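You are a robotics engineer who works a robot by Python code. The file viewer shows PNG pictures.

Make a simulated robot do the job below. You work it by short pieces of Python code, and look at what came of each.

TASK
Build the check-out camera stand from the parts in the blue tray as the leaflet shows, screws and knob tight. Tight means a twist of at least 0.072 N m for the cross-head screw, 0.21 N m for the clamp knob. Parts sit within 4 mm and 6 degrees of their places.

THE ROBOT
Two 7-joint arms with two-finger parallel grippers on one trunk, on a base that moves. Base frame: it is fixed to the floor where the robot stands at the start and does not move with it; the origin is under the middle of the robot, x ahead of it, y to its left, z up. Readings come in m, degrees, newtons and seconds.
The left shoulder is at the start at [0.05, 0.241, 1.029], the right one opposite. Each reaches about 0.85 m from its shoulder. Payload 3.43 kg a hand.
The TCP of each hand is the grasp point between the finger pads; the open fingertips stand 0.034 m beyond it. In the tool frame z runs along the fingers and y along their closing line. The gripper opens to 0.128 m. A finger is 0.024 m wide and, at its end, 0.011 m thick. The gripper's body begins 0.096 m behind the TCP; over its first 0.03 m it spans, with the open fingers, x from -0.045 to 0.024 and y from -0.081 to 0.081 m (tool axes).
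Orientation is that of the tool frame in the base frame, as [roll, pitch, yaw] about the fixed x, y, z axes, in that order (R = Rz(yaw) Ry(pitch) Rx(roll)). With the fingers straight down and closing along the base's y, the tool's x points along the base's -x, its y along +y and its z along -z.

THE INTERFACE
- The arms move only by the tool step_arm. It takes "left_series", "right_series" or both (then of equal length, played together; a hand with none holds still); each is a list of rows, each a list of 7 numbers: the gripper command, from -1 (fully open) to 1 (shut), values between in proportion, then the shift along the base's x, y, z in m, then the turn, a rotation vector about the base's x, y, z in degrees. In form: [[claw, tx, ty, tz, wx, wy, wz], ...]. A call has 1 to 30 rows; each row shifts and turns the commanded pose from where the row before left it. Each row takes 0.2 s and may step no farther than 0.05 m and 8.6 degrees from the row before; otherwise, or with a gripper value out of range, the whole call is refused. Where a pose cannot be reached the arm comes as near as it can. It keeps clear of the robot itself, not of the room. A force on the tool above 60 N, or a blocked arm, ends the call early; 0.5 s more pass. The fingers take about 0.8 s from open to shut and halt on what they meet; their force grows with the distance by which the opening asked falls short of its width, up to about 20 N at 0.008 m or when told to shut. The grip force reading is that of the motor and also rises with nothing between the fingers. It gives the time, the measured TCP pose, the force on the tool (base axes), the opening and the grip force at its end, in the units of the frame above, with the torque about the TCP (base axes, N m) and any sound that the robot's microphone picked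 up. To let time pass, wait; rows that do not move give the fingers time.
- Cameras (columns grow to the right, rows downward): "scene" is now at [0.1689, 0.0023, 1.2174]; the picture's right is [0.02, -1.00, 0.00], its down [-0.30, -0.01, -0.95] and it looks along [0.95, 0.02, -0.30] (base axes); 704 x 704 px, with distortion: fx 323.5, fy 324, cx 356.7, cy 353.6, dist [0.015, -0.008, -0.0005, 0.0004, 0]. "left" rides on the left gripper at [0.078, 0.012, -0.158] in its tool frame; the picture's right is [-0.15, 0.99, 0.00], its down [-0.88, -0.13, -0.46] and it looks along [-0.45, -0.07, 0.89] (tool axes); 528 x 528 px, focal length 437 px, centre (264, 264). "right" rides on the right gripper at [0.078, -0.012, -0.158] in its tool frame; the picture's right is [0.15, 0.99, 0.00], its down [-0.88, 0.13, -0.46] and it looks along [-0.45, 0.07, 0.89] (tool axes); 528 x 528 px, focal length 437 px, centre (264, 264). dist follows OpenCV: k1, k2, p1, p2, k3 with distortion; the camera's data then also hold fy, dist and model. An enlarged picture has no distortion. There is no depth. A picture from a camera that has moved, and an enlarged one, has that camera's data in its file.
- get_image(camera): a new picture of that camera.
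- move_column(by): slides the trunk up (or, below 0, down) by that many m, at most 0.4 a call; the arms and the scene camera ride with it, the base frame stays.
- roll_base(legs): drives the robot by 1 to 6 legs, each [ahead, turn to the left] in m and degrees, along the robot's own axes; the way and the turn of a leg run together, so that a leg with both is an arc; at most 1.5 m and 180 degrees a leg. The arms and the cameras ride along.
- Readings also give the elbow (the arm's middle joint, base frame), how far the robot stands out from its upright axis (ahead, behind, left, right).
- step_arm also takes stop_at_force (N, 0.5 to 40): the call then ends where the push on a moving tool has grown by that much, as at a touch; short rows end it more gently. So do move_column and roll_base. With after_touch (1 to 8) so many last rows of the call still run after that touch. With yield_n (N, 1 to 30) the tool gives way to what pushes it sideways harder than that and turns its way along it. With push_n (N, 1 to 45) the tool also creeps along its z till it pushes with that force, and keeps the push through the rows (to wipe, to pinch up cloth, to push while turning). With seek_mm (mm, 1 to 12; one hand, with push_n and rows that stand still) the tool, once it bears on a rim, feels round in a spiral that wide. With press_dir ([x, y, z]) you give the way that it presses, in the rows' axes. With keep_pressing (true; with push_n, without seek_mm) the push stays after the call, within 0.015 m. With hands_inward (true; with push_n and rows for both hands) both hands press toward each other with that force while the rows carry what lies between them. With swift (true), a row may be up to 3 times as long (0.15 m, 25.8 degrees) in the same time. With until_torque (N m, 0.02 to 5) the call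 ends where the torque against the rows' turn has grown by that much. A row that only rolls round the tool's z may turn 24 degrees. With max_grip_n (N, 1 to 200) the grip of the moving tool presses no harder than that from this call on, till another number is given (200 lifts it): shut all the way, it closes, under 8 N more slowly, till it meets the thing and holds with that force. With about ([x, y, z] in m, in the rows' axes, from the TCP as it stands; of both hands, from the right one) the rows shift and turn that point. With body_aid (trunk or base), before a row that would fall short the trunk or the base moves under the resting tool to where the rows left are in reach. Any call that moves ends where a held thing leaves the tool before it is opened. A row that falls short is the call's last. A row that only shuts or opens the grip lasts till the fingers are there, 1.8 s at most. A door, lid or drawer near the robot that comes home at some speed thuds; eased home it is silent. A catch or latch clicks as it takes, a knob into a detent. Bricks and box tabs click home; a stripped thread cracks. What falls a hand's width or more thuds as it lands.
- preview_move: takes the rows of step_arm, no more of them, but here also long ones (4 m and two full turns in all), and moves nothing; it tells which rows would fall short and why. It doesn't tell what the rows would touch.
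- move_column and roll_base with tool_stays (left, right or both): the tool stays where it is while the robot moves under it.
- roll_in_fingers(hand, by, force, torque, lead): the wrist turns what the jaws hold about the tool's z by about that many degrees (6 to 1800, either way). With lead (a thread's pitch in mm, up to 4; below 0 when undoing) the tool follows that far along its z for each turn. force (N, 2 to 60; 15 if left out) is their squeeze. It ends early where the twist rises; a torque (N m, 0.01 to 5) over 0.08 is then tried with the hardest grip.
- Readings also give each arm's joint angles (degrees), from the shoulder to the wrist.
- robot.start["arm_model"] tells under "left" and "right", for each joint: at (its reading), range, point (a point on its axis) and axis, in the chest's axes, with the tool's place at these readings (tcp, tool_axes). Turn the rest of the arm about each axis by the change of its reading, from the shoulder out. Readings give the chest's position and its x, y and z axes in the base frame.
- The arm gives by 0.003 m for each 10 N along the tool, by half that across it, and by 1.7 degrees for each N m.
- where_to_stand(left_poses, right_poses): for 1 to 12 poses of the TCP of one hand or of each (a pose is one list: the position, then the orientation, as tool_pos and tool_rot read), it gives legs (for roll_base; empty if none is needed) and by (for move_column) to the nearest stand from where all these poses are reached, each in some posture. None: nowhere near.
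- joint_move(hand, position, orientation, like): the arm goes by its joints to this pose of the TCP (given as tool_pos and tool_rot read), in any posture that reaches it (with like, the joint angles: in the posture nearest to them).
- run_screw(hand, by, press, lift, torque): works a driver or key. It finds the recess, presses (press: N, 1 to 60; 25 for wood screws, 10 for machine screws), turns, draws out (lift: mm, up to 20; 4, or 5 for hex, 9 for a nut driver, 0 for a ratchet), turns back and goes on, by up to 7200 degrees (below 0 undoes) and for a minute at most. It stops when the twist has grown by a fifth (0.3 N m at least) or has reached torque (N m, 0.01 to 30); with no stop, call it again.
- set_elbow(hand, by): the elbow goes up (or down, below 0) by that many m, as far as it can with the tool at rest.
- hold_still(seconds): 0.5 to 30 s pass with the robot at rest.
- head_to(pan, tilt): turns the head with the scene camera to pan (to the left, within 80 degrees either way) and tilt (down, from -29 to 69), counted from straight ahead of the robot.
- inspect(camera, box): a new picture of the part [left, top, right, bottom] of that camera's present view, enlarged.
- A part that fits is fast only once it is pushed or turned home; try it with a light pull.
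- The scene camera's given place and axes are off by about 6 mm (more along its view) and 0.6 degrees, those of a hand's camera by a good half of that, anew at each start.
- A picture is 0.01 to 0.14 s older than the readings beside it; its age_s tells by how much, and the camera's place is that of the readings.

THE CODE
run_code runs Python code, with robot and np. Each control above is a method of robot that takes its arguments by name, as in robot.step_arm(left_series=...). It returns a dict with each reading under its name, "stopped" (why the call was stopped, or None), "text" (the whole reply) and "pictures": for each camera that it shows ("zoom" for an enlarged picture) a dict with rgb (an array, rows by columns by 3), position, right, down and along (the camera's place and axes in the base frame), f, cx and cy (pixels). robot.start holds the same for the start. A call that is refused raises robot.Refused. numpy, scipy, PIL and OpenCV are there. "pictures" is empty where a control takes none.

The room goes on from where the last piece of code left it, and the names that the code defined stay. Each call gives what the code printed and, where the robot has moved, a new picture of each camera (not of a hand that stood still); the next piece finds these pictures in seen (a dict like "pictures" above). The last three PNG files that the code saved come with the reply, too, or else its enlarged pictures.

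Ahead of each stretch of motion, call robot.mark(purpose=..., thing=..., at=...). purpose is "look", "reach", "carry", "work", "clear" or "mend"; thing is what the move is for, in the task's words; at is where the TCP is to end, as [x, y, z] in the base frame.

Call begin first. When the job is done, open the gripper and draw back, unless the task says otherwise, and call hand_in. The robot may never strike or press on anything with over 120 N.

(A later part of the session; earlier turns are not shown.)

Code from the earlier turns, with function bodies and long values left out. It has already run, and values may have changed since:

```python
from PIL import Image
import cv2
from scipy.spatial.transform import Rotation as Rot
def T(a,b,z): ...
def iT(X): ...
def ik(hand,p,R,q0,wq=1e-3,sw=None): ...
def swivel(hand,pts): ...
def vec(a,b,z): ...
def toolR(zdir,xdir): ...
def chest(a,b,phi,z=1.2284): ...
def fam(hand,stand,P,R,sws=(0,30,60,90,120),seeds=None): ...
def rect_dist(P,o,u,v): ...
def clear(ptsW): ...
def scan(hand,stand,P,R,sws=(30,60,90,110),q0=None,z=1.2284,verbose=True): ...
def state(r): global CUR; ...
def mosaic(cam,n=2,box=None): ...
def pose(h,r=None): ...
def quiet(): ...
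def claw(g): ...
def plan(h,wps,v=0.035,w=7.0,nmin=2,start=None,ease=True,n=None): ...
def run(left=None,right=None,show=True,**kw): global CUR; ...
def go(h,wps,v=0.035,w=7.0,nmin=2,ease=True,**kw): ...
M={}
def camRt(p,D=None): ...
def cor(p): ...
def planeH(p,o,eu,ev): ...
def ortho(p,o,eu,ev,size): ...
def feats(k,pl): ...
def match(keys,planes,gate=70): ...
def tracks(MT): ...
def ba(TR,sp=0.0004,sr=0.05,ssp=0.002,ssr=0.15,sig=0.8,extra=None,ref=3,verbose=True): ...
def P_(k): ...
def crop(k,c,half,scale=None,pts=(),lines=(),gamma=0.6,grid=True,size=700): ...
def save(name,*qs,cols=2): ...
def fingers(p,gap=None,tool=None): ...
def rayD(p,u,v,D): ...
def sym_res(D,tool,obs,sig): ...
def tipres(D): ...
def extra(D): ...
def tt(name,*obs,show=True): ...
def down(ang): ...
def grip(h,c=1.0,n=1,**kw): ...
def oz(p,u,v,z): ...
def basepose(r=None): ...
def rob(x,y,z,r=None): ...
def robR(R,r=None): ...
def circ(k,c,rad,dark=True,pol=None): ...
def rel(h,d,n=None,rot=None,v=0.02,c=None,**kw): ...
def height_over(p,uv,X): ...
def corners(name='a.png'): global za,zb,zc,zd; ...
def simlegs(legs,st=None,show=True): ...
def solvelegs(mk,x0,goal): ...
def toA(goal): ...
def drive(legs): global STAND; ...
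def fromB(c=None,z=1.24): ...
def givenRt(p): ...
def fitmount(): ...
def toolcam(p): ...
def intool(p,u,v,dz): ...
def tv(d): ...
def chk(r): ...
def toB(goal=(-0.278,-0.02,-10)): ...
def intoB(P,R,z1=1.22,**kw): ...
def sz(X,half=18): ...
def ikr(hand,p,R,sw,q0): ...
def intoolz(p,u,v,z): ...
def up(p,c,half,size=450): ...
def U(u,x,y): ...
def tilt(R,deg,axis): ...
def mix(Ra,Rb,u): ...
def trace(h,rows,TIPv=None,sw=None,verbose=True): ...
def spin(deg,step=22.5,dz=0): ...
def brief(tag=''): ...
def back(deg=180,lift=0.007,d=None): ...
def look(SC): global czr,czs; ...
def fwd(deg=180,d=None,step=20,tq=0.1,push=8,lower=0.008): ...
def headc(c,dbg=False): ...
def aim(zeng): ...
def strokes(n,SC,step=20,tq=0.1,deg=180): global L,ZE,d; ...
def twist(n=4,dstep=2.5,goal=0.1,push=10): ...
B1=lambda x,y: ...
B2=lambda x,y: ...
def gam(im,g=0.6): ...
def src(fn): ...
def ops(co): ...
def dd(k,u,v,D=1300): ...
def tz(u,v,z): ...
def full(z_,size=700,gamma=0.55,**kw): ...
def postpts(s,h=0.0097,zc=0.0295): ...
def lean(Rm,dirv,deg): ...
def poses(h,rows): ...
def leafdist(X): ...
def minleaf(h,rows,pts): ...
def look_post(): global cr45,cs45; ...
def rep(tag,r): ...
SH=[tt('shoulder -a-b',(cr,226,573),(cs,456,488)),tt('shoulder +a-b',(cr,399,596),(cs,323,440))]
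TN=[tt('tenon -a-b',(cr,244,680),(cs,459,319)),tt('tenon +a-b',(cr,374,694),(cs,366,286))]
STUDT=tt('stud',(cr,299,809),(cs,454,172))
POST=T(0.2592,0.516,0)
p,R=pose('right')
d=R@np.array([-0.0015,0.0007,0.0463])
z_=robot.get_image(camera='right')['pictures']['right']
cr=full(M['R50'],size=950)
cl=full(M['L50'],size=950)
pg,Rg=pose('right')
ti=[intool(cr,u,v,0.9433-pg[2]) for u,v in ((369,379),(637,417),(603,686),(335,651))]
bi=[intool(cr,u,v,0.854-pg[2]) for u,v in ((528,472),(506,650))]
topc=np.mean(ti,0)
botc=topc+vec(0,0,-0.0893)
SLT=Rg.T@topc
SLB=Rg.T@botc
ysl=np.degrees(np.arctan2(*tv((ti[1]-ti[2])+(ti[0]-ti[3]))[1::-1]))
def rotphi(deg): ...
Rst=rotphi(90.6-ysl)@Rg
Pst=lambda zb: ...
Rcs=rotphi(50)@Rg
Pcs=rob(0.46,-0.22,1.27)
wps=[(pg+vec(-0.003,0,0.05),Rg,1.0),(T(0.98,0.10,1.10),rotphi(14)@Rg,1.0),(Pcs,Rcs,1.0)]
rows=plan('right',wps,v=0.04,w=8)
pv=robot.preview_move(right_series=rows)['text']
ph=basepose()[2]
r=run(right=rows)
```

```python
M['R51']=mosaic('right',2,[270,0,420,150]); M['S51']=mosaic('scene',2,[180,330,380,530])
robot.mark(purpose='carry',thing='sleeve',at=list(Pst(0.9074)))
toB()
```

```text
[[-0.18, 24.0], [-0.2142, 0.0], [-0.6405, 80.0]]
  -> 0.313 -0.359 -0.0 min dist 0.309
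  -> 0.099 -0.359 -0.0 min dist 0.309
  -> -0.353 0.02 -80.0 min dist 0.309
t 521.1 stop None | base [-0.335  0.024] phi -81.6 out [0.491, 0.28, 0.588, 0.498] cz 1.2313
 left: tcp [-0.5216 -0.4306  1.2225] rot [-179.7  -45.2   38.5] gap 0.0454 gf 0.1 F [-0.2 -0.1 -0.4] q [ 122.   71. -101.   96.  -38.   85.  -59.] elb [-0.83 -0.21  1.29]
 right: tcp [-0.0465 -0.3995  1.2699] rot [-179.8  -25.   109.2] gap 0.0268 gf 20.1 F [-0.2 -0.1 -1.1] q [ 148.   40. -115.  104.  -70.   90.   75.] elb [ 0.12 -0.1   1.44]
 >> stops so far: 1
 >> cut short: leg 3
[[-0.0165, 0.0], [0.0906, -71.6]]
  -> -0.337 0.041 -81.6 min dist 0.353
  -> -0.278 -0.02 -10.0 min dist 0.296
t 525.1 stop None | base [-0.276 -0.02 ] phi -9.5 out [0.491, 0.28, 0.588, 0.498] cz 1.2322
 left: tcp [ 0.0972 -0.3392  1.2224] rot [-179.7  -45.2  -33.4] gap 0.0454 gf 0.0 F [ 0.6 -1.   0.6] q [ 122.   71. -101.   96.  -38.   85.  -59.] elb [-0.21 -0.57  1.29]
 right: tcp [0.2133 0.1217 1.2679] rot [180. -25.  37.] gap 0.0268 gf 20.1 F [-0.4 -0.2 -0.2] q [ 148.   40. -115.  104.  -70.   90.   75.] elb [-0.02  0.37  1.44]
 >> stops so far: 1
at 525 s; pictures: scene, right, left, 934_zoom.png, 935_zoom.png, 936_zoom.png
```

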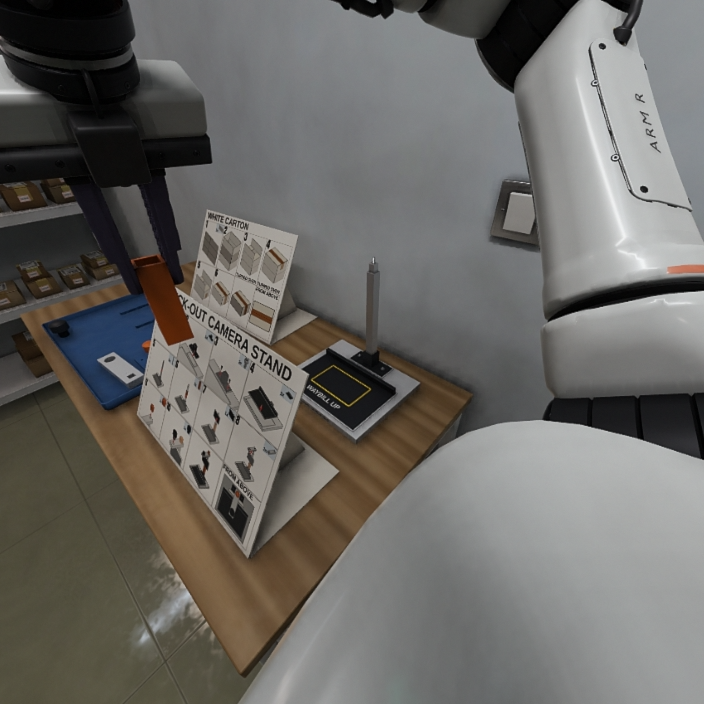

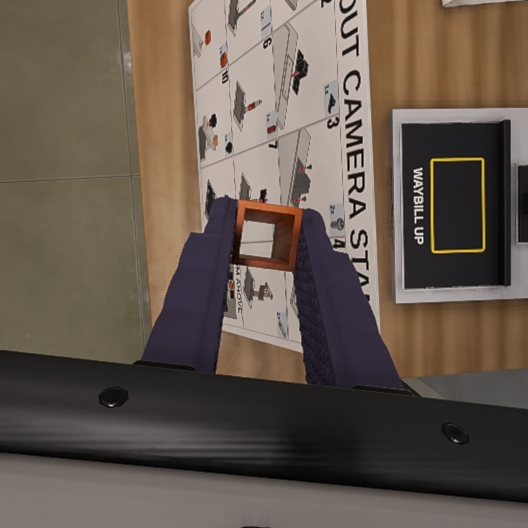

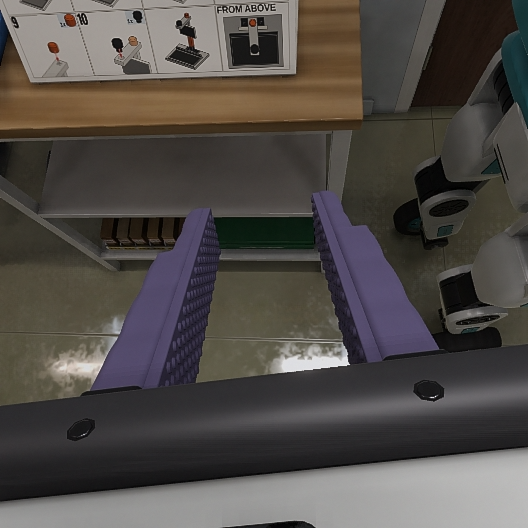

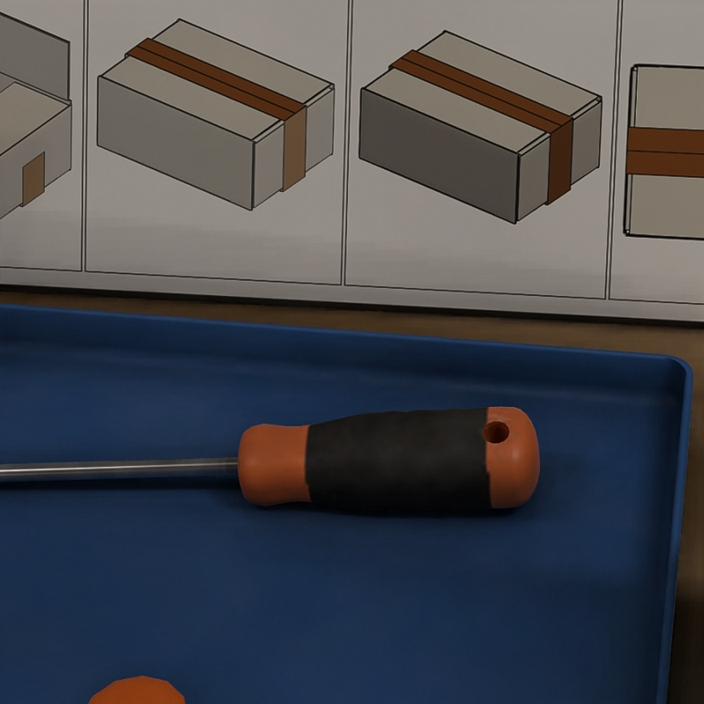

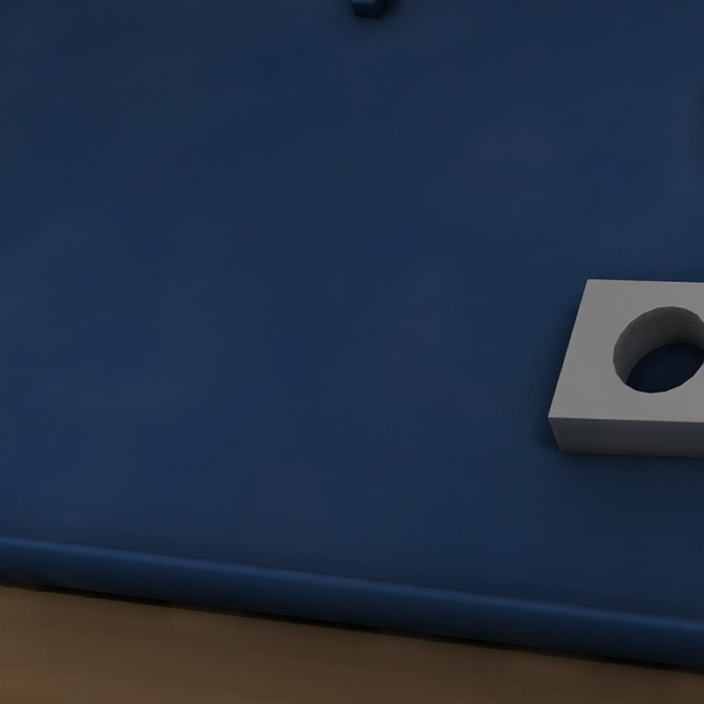

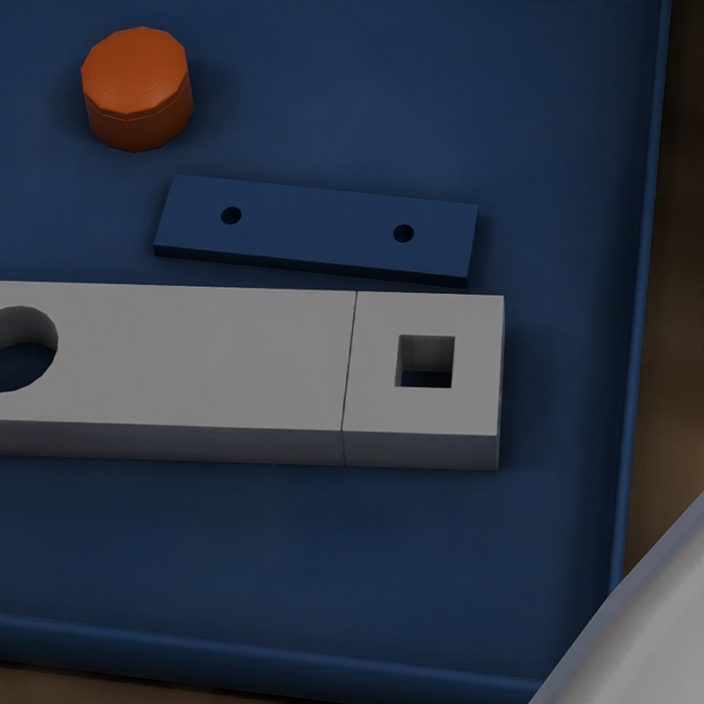

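```python
M['S52']=sz(POST+vec(0,0,1.125),14); cs=full(M['S52'],size=800,pts=SH+TN+[STUDT])
zl=mosaic('left',2,[150,0,310,100]); zl2=mosaic('left',2,[20,0,160,100]); print(zl['rgb'].shape)
Image.fromarray(np.hstack([cv2.resize(gam(zl2['rgb'],0.7),(950,950)),cv2.resize(gam(zl['rgb'],0.7),(950,950))])).save('b.png')
zr=mosaic('right',2,[180,0,340,160]); Image.fromarray(np.rot90(gam(zr['rgb'],0.7),1)).save('c.png')
save('a.png',cs,cols=1)
```

```text
(1000, 1019, 3)
at 525 s; pictures: b.png, c.png, a.png
```

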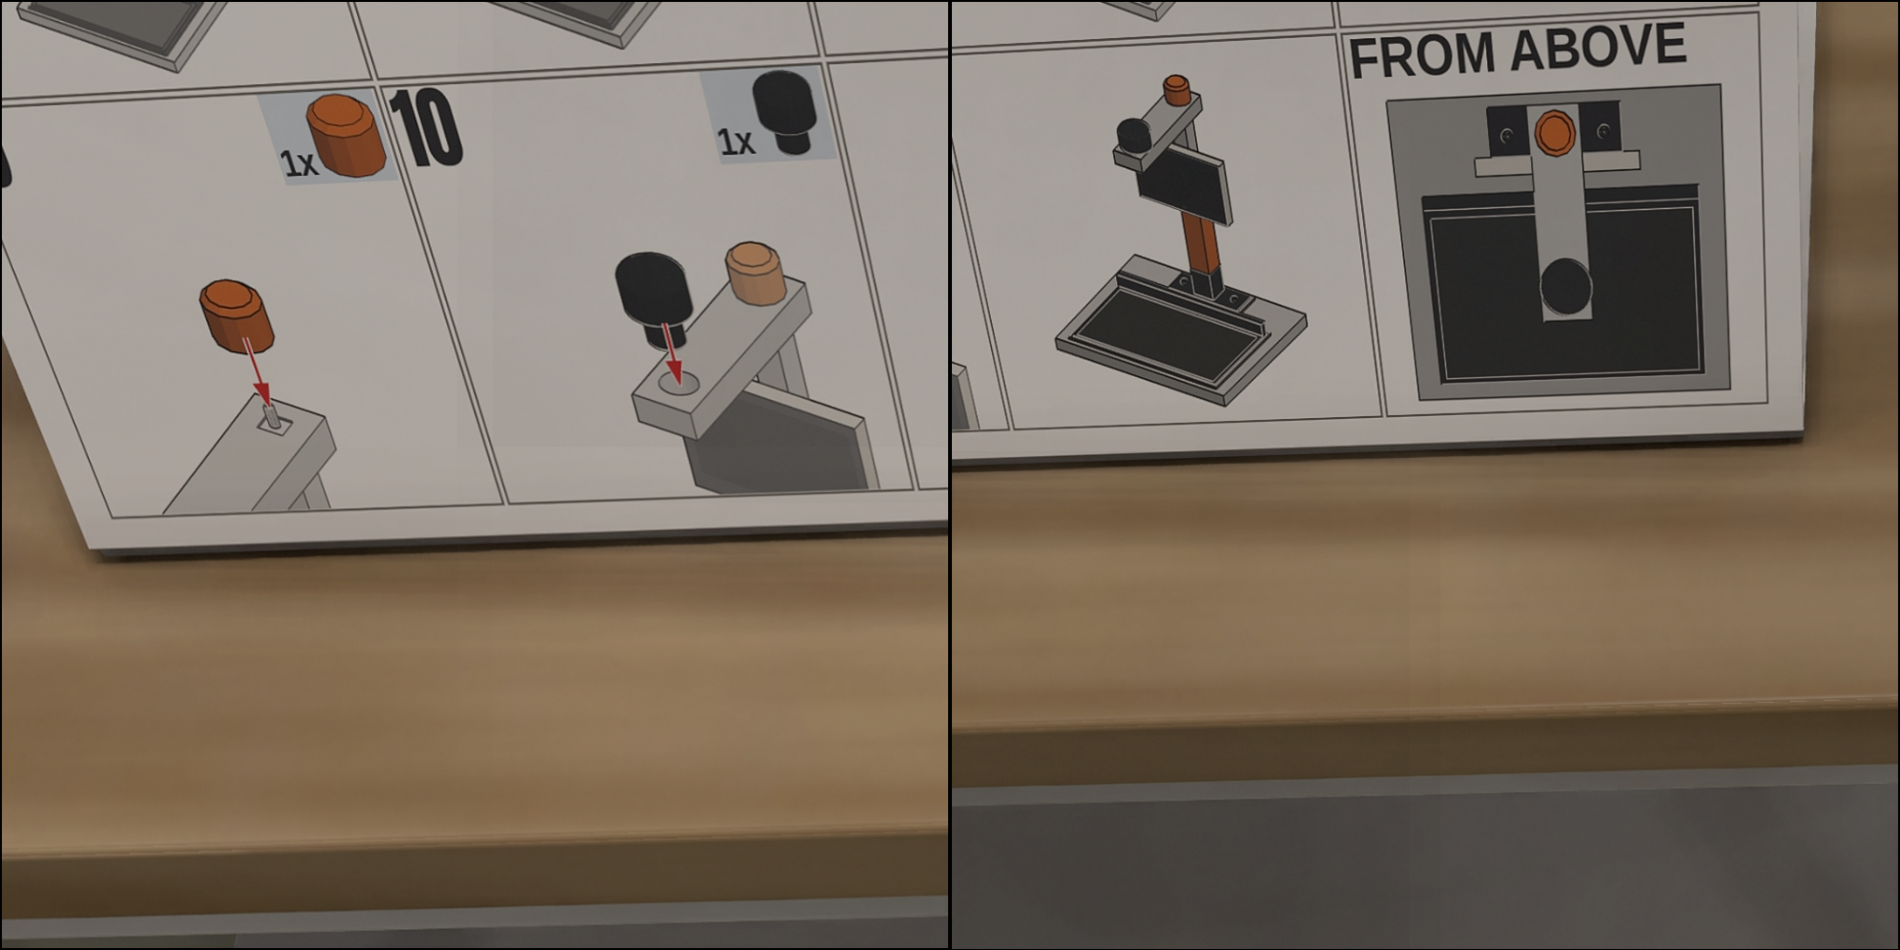

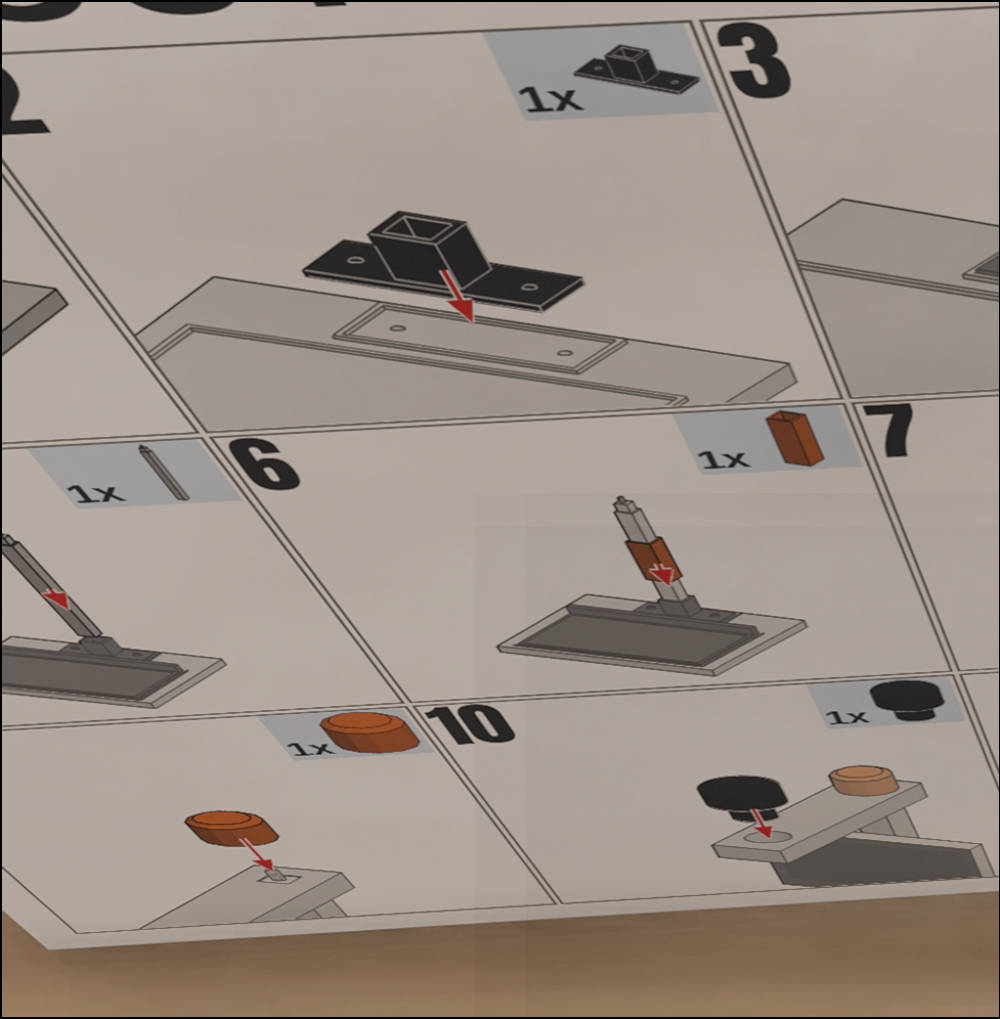

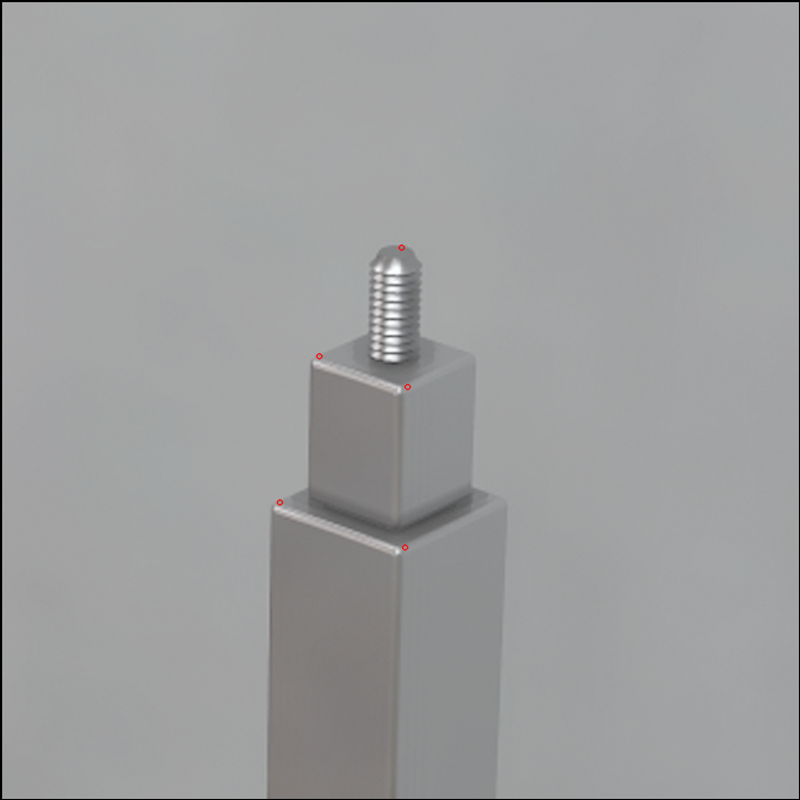

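```python
p,R=pose('right')
wps=[(T(0.24,0.32,1.28),mix(R,Rst,0.55),1.0),(Pst(1.17)+vec(0,-0.025,0),Rst,1.0),(Pst(1.152),Rst,1.0)]
rows=plan('right',wps,v=0.036,w=7.5); print(len(rows),minleaf('right',rows,[SLB,SLT])); trace('right',rows,SLB)
pv=robot.preview_move(right_series=rows)['text']; print(pv[:300])
assert 'every row is in reach' in pv
r=run(right=rows)
def look_sl(zc=1.14,half=16):
    global cr,cs
    M['Rx']=mosaic('right',1,[222,190,310,278]); M['Sx']=sz(POST+vec(0,0,zc),half)
    cr=full(M['Rx'],size=950,gamma=0.5); cs=full(M['Sx'],size=950,gamma=0.6)
    save('a.png',cr,cs,cols=2)
look_sl()
```

```text
14 0.05761499714392971
2 [0.22 0.2  1.27] [ 154.   44. -125.  102.  -71.   93.   81.] err 0 0 elb [-0.04  0.39  1.44] clr [0.225 0.634 0.158] tip [0.23 0.2  1.18]
5 [0.24 0.29 1.28] [ 159.   46. -137.   94.  -73.   97.   87.] err 0 0 elb [-0.06  0.4   1.44] clr [0.227 0.6   0.145] tip [0.24 0.3  1.18]
8 [0.25 0.39 1.27] [ 158.   47. -146.   83.  -77.  101.   91.] err 0 0 elb [-0.06  0.41  1.43] clr [0.226 0.535 0.14 ] tip [0.25 0.39 1.18]
11 [0.26 0.48 1.27] [ 150.   48. -147.   63.  -81.  104.   93.] err 0 0 elb [-0.03  0.41  1.41] clr [0.219 0.467 0.141] tip [0.26 0.49 1.17]
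13 [0.26 0.51 1.25] [ 148.   51. -147.   61.  -84.  103.   91.] err 0 0 elb [-0.03  0.42  1.4 ] clr [0.218 0.444 0.13 ] tip [0.26 0.52 1.15]
every row is in reach
t 528.3 stop None | base [-0.275 -0.02 ] phi -9.4 out [0.521, 0.28, 0.588, 0.636] cz 1.2317
 left: tcp [ 0.0974 -0.3389  1.2225] rot [-179.7  -45.2  -33.5] gap 0.0454 gf 0.1 F [ 0.7  1.2 -0.1] q [ 122.   71. -101.   96.  -38.   85.  -59.] elb [-0.21 -0.56  1.29]
 right: tcp [0.2591 0.5064 1.2515] rot [179.7 -25.1 -43.8] gap 0.0268 gf 19.6 F [-1.  -0.5 -0.6] q [ 144.   55. -134.   62.  -93.  109.   91.] elb [-0.02  0.43  1.38]
 >> right joints allow a turn about the tool's z of: [80.0, -260.0]
 >> stops so far: 1
at 528 s; pictures: scene, right, a.png
```

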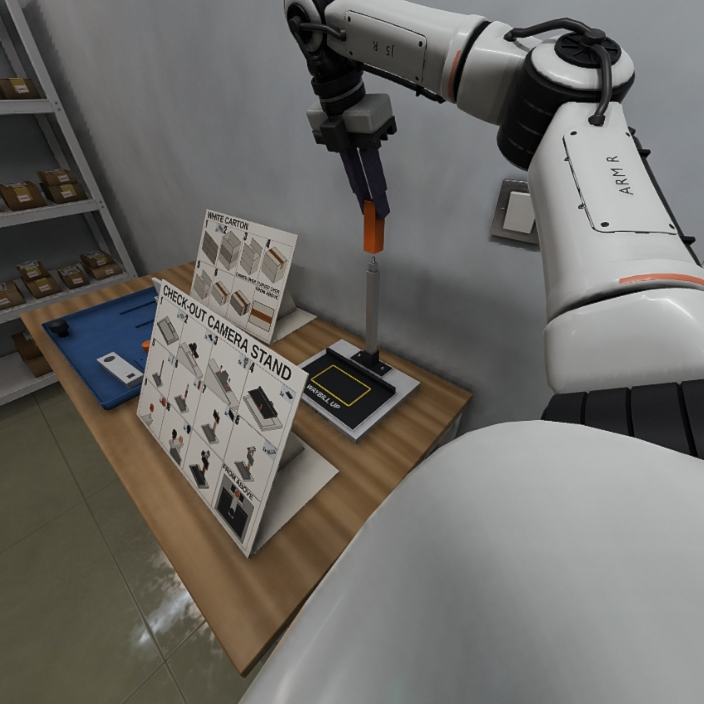

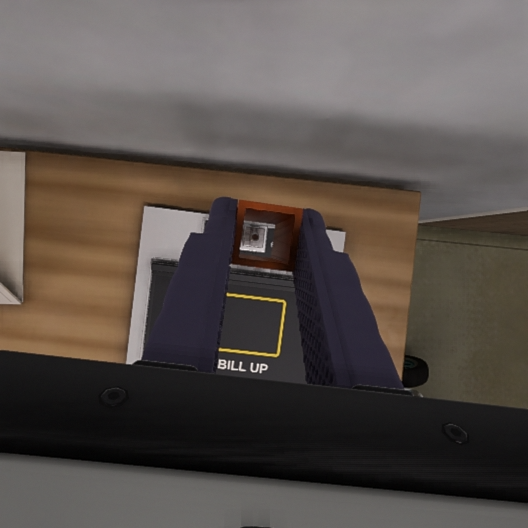

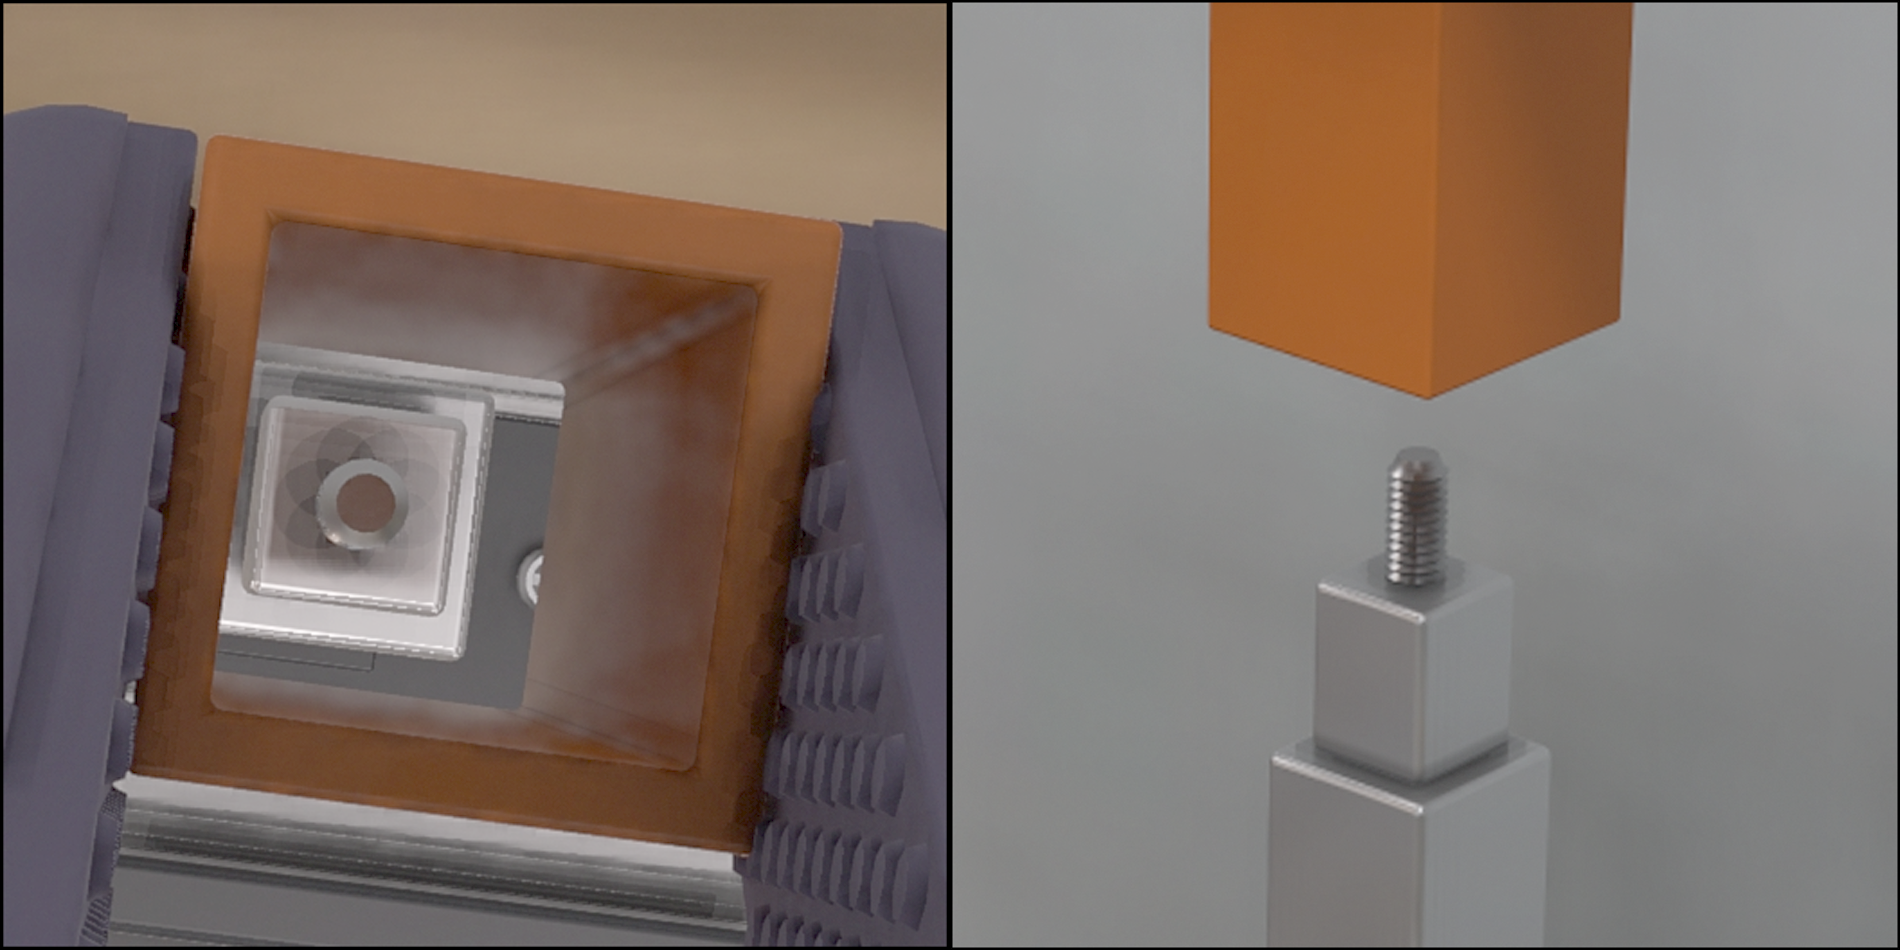

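```python
p,R=pose('right')
zb=(p+R@SLB)[2]; zt=(p+R@SLT)[2]; print(zb,zt)
W=lambda u,v,z: tv(intool(cr,u,v,z-p[2]))
ti=[W(u,v,zt) for u,v in ((271,221),(760,288),(694,772),(209,706))]
bi=[W(u,v,zb) for u,v in ((566,381),(522,710))]
tn=[W(u,v,1.130) for u,v in ((264,394),(467,419),(444,618),(241,592))]
sh=[W(u,v,1.113) for u,v in ((495,394),(463,662))]
st=W(366,502,1.143)
np.set_printoptions(precision=4,suppress=True)
print('top',np.array(ti),np.mean(ti,0)); print('bot',np.array(bi)); print('tenon',np.array(tn),np.mean(tn,0)); print('shoulder',np.array(sh)); print('stud',st)
ang=lambda d: round(np.degrees(np.arctan2(d[1],d[0])),2)
print('yaw sleeve',ang(ti[1]-ti[2]),ang(ti[0]-ti[3]),ang(ti[0]-ti[1]),ang(ti[3]-ti[2]),'tenon',ang(tn[1]-tn[2]),ang(tn[0]-tn[3]),ang(tn[0]-tn[1]),ang(tn[3]-tn[2]))
print('axis from kinematics',tv(R@(SLT-SLB))/0.0893)
```

```text
1.1541166183394556 1.243416370699785
top [[ 0.0101  0.0196 -0.0081]
 [-0.0109  0.0193 -0.0081]
 [-0.0105 -0.0015 -0.0081]
 [ 0.0104 -0.001  -0.0081]] [-0.0002  0.0091 -0.0081]
bot [[-0.0112  0.0194 -0.0974]
 [-0.0108 -0.0015 -0.0974]]
tenon [[ 0.0071  0.0174 -0.1215]
 [-0.0069  0.0174 -0.1215]
 [-0.0068  0.0036 -0.1215]
 [ 0.0072  0.0038 -0.1215]] [ 0.0002  0.0106 -0.1215]
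shoulder [[-0.0098  0.0201 -0.1385]
 [-0.0097  0.0006 -0.1385]]
stud [-0.      0.0106 -0.1085]
yaw sleeve 91.11 90.86 0.89 1.33 tenon 90.06 90.2 0.28 0.76
axis from kinematics [ 0.0016 -0.0017  1.    ]
at 528 s; pictures: none, as the robot has not moved
```

```python
robot.mark(purpose='work',thing='sleeve',at=list(Pst(0.9074)))
rows=[[1.0,*vec(0.0006,0.0015,-0.008),0,0,0.7],[1.0,0,0,-0.012,0,0,0],[1.0,0,0,-0.010,0,0,0],[1.0,0,0,-0.006,0,0,0]]
r=run(right=rows,show=False); rep('over tenon',r)
look_sl(1.12)
```

```text
over tenon [0.2602 0.509  1.2161] F [0.1 0.6 0.2] Fnow [0.1 0.6 0.2] Tq [0.01, 0.0, -0.02] gap 0.0268 [] None
at 529 s; pictures: scene, right, a.png
```

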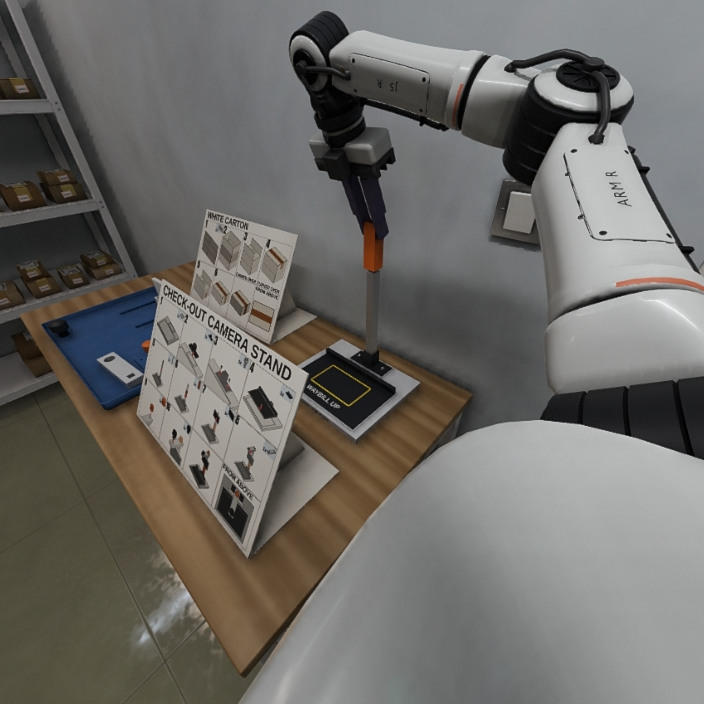

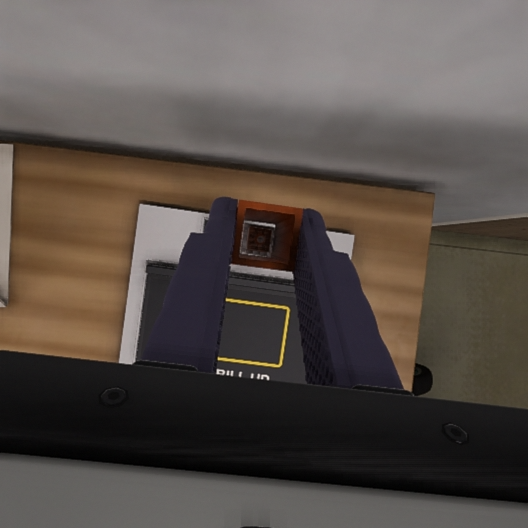

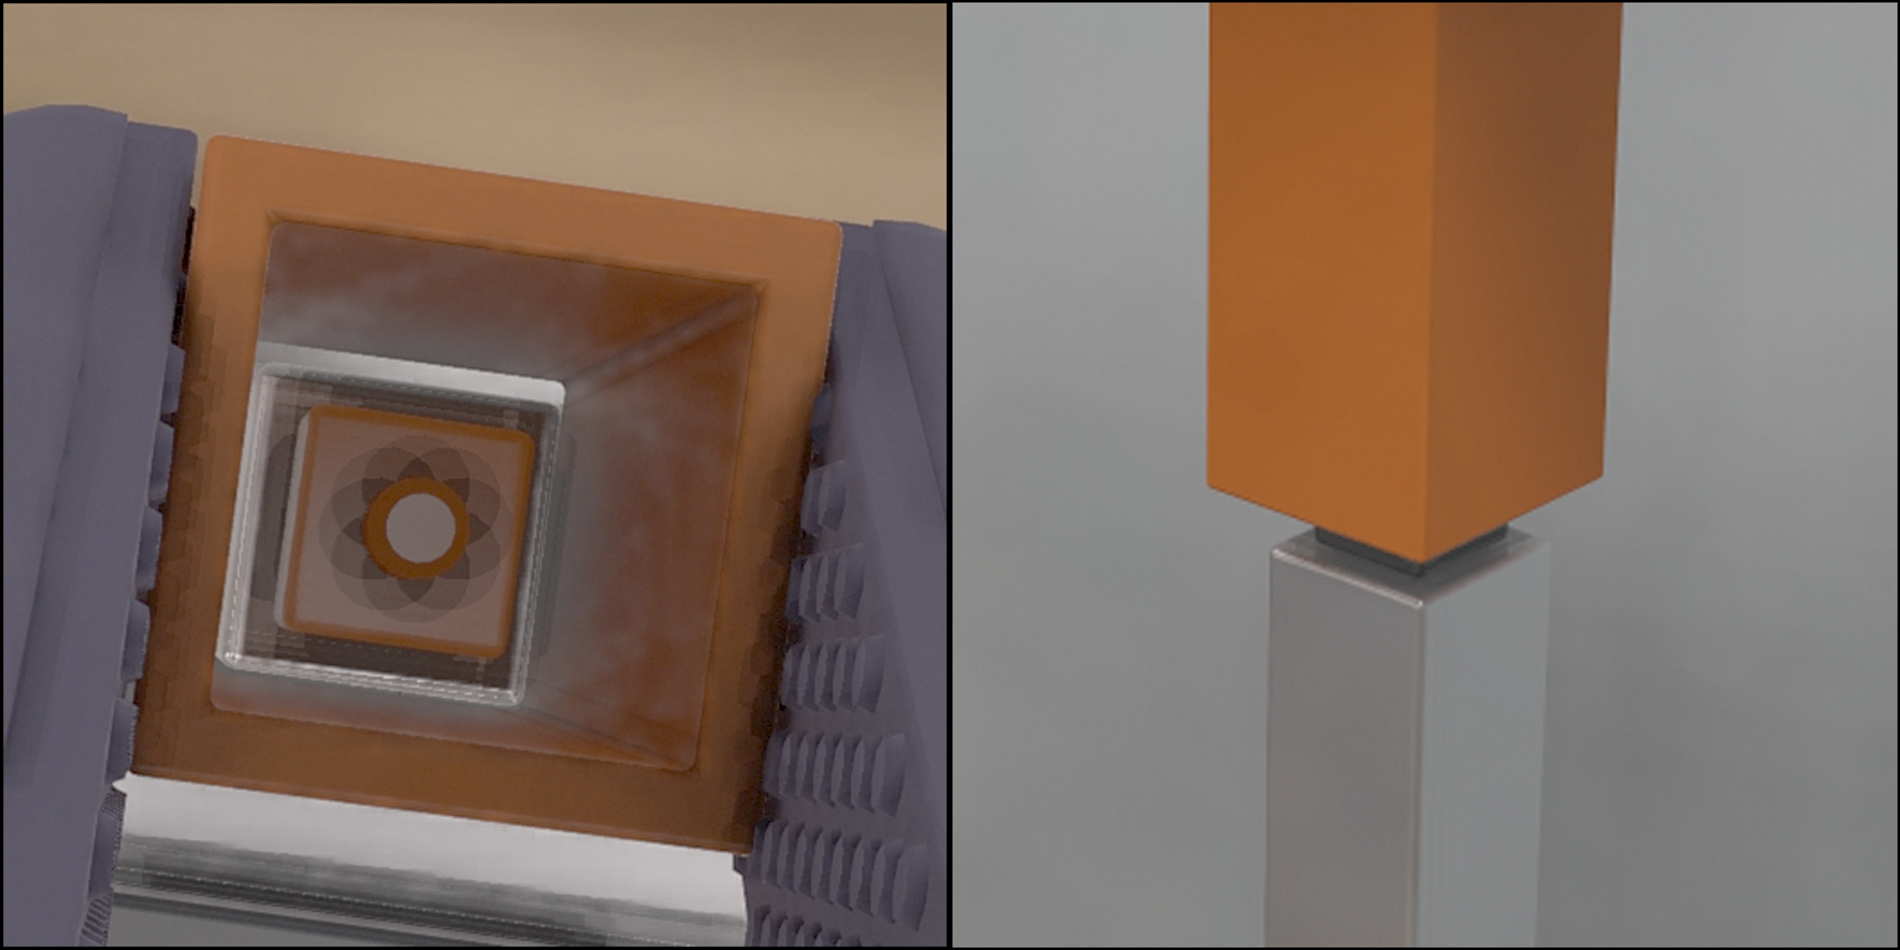

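```python
p,R=pose('right')
zb=(p+R@SLB)[2]; zt=(p+R@SLT)[2]; print(zb,zt)
ti=[W(u,v,zt) for u,v in ((271,221),(760,288),(694,772),(209,706))]
bi=[W(u,v,zb) for u,v in ((566,381),(522,710))]
tn=[W(u,v,1.130) for u,v in ((304,400),(541,432),(508,662),(274,627))]
sh=[W(u,v,1.113) for u,v in ((256,361),(566,404),(522,707),(217,664))]
st=W(421,528,1.143)
print('top',np.mean(ti,0)); print('bot',np.array(bi)); print('tenon',np.mean(tn,0)); print('shoulder',np.array(sh),np.mean(sh,0)); print('stud',st)
print('yaw sleeve',ang(ti[1]-ti[2]),ang(ti[0]-ti[3]),ang(ti[0]-ti[1]),ang(ti[3]-ti[2]),'shoulder',ang(sh[1]-sh[2]),ang(sh[0]-sh[3]),ang(sh[0]-sh[1]),ang(sh[3]-sh[2]))
```

```text
1.1187002643608221 1.2080001526417008
top [-0.0001  0.0091 -0.0081]
bot [[-0.0108  0.0198 -0.0974]
 [-0.0107 -0.0011 -0.0974]]
tenon [-0.0014  0.0089 -0.0861]
shoulder [[ 0.0087  0.0187 -0.1031]
 [-0.0115  0.0187 -0.1031]
 [-0.0112 -0.001  -0.1031]
 [ 0.0086 -0.0008 -0.1031]] [-0.0013  0.0089 -0.1031]
stud [-0.0014  0.0089 -0.0731]
yaw sleeve 90.15 89.88 -0.09 0.34 shoulder 90.72 89.93 0.15 0.58
at 529 s; pictures: none, as the robot has not moved
```

```python
rows=[[1.0,*vec(-0.001,-0.00045,-0.0015),0,0,0]]+[[1.0,0,0,-0.002,0,0,0]]*3+[[1.0,0,0,-0.005,0,0,0]]*2+[[1.0,0,0,-0.01,0,0,0]]*10
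r=run(right=rows,stop_at_force=5,show=False); rep('on post',r)
print(r['right_elbow'],iT(np.array(r['right_elbow'])))
look_sl(1.03,40)
```

```text
on post [0.2594 0.5092 1.0987] F [-0.3 -0.7  0.1] Fnow [-0.3 -0.7  0.1] Tq [-0.05, 0.0, 0.0] gap 0.0268 [] None
[0.8726, -0.2791, 1.3028] [-0.0323  0.4685  1.3028]
at 535 s; pictures: scene, right, a.png
```

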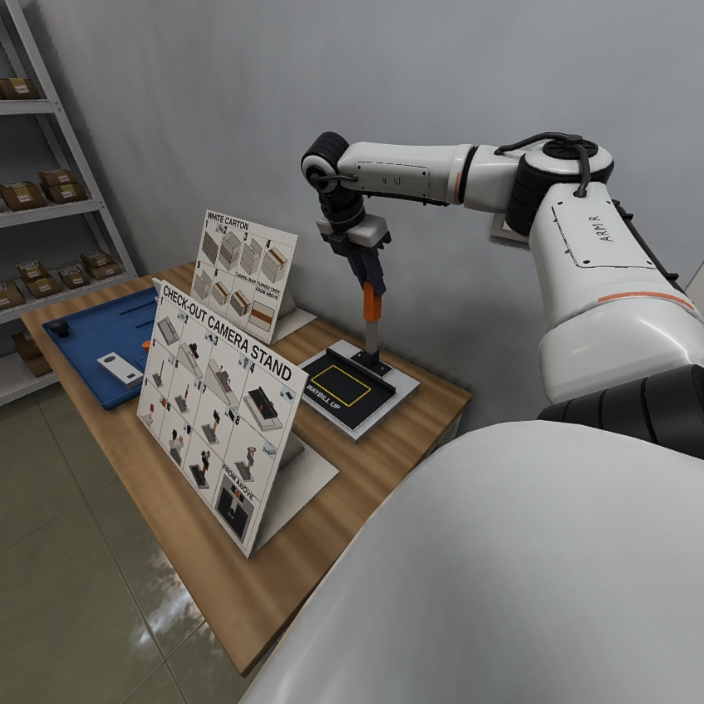

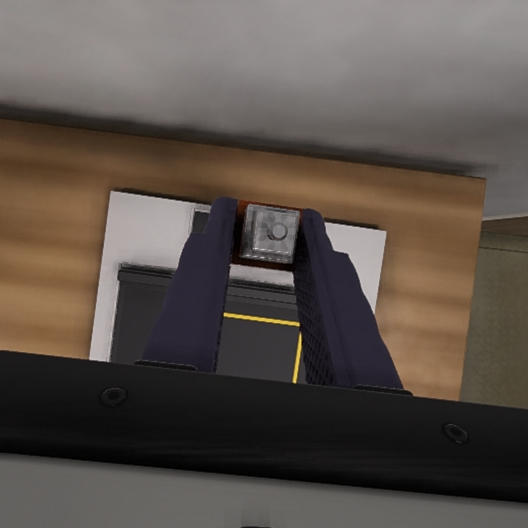

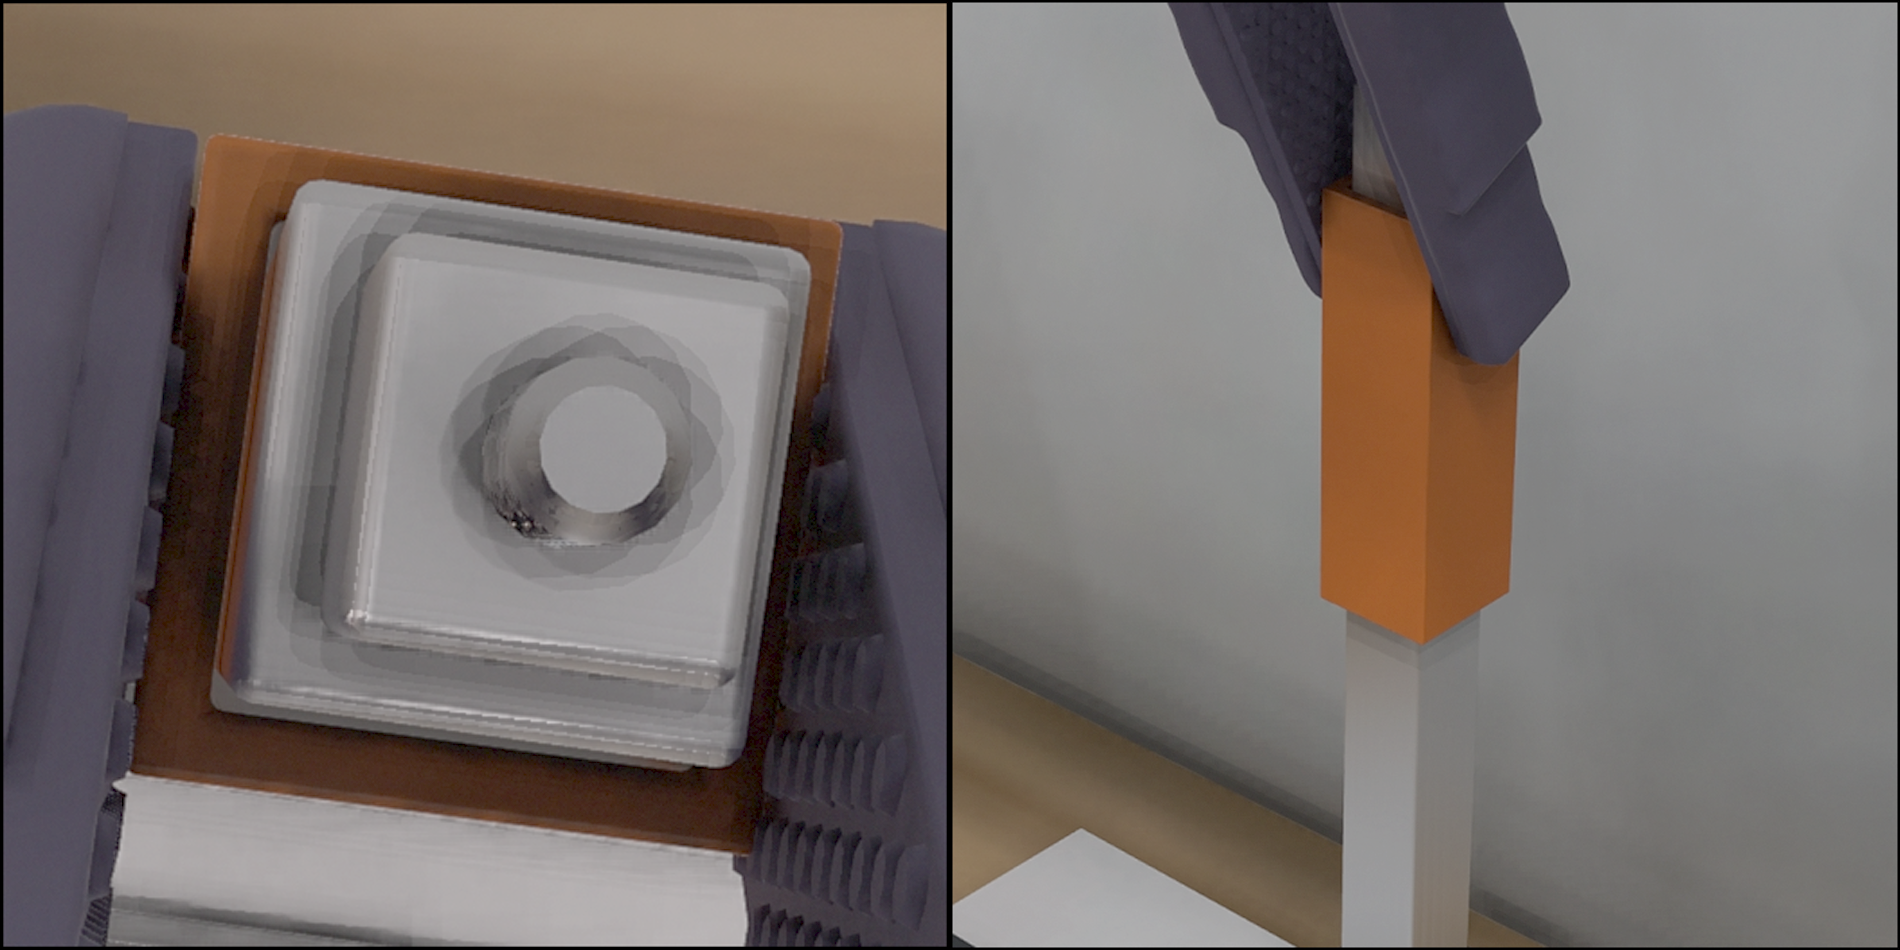

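```python
rows=[[1.0,0,0,-0.01,0,0,0]]*8+[[1.0,0,0,-0.005,0,0,0]]*2+[[1.0,0,0,-0.002,0,0,0]]*6
r=run(right=rows,stop_at_force=6,show=False); rep('seat',r)
print(iT(np.array(r['right_elbow'])))
M['Sx']=sz(POST+vec(0,0,0.915),16); a_=full(M['Sx'],size=900)
M['Sy']=sz(POST+vec(0,0,1.07),60); b_=full(M['Sy'],size=900); save('a.png',a_,b_,cols=2)
```

```text
seat [0.2587 0.5079 1.0053] F [-0.6  0.4 -0.2] Fnow [-0.6  0.4 -0.2] Tq [-0.01, -0.02, 0.03] gap 0.0268 [] stopped in row 15 (right hand): the force on the tool changed by as much as was asked; the commanded pose now lies on the row's line, as far along as the tool got
[-0.0296  0.4739  1.2705]
at 540 s; pictures: scene, right, a.png
```

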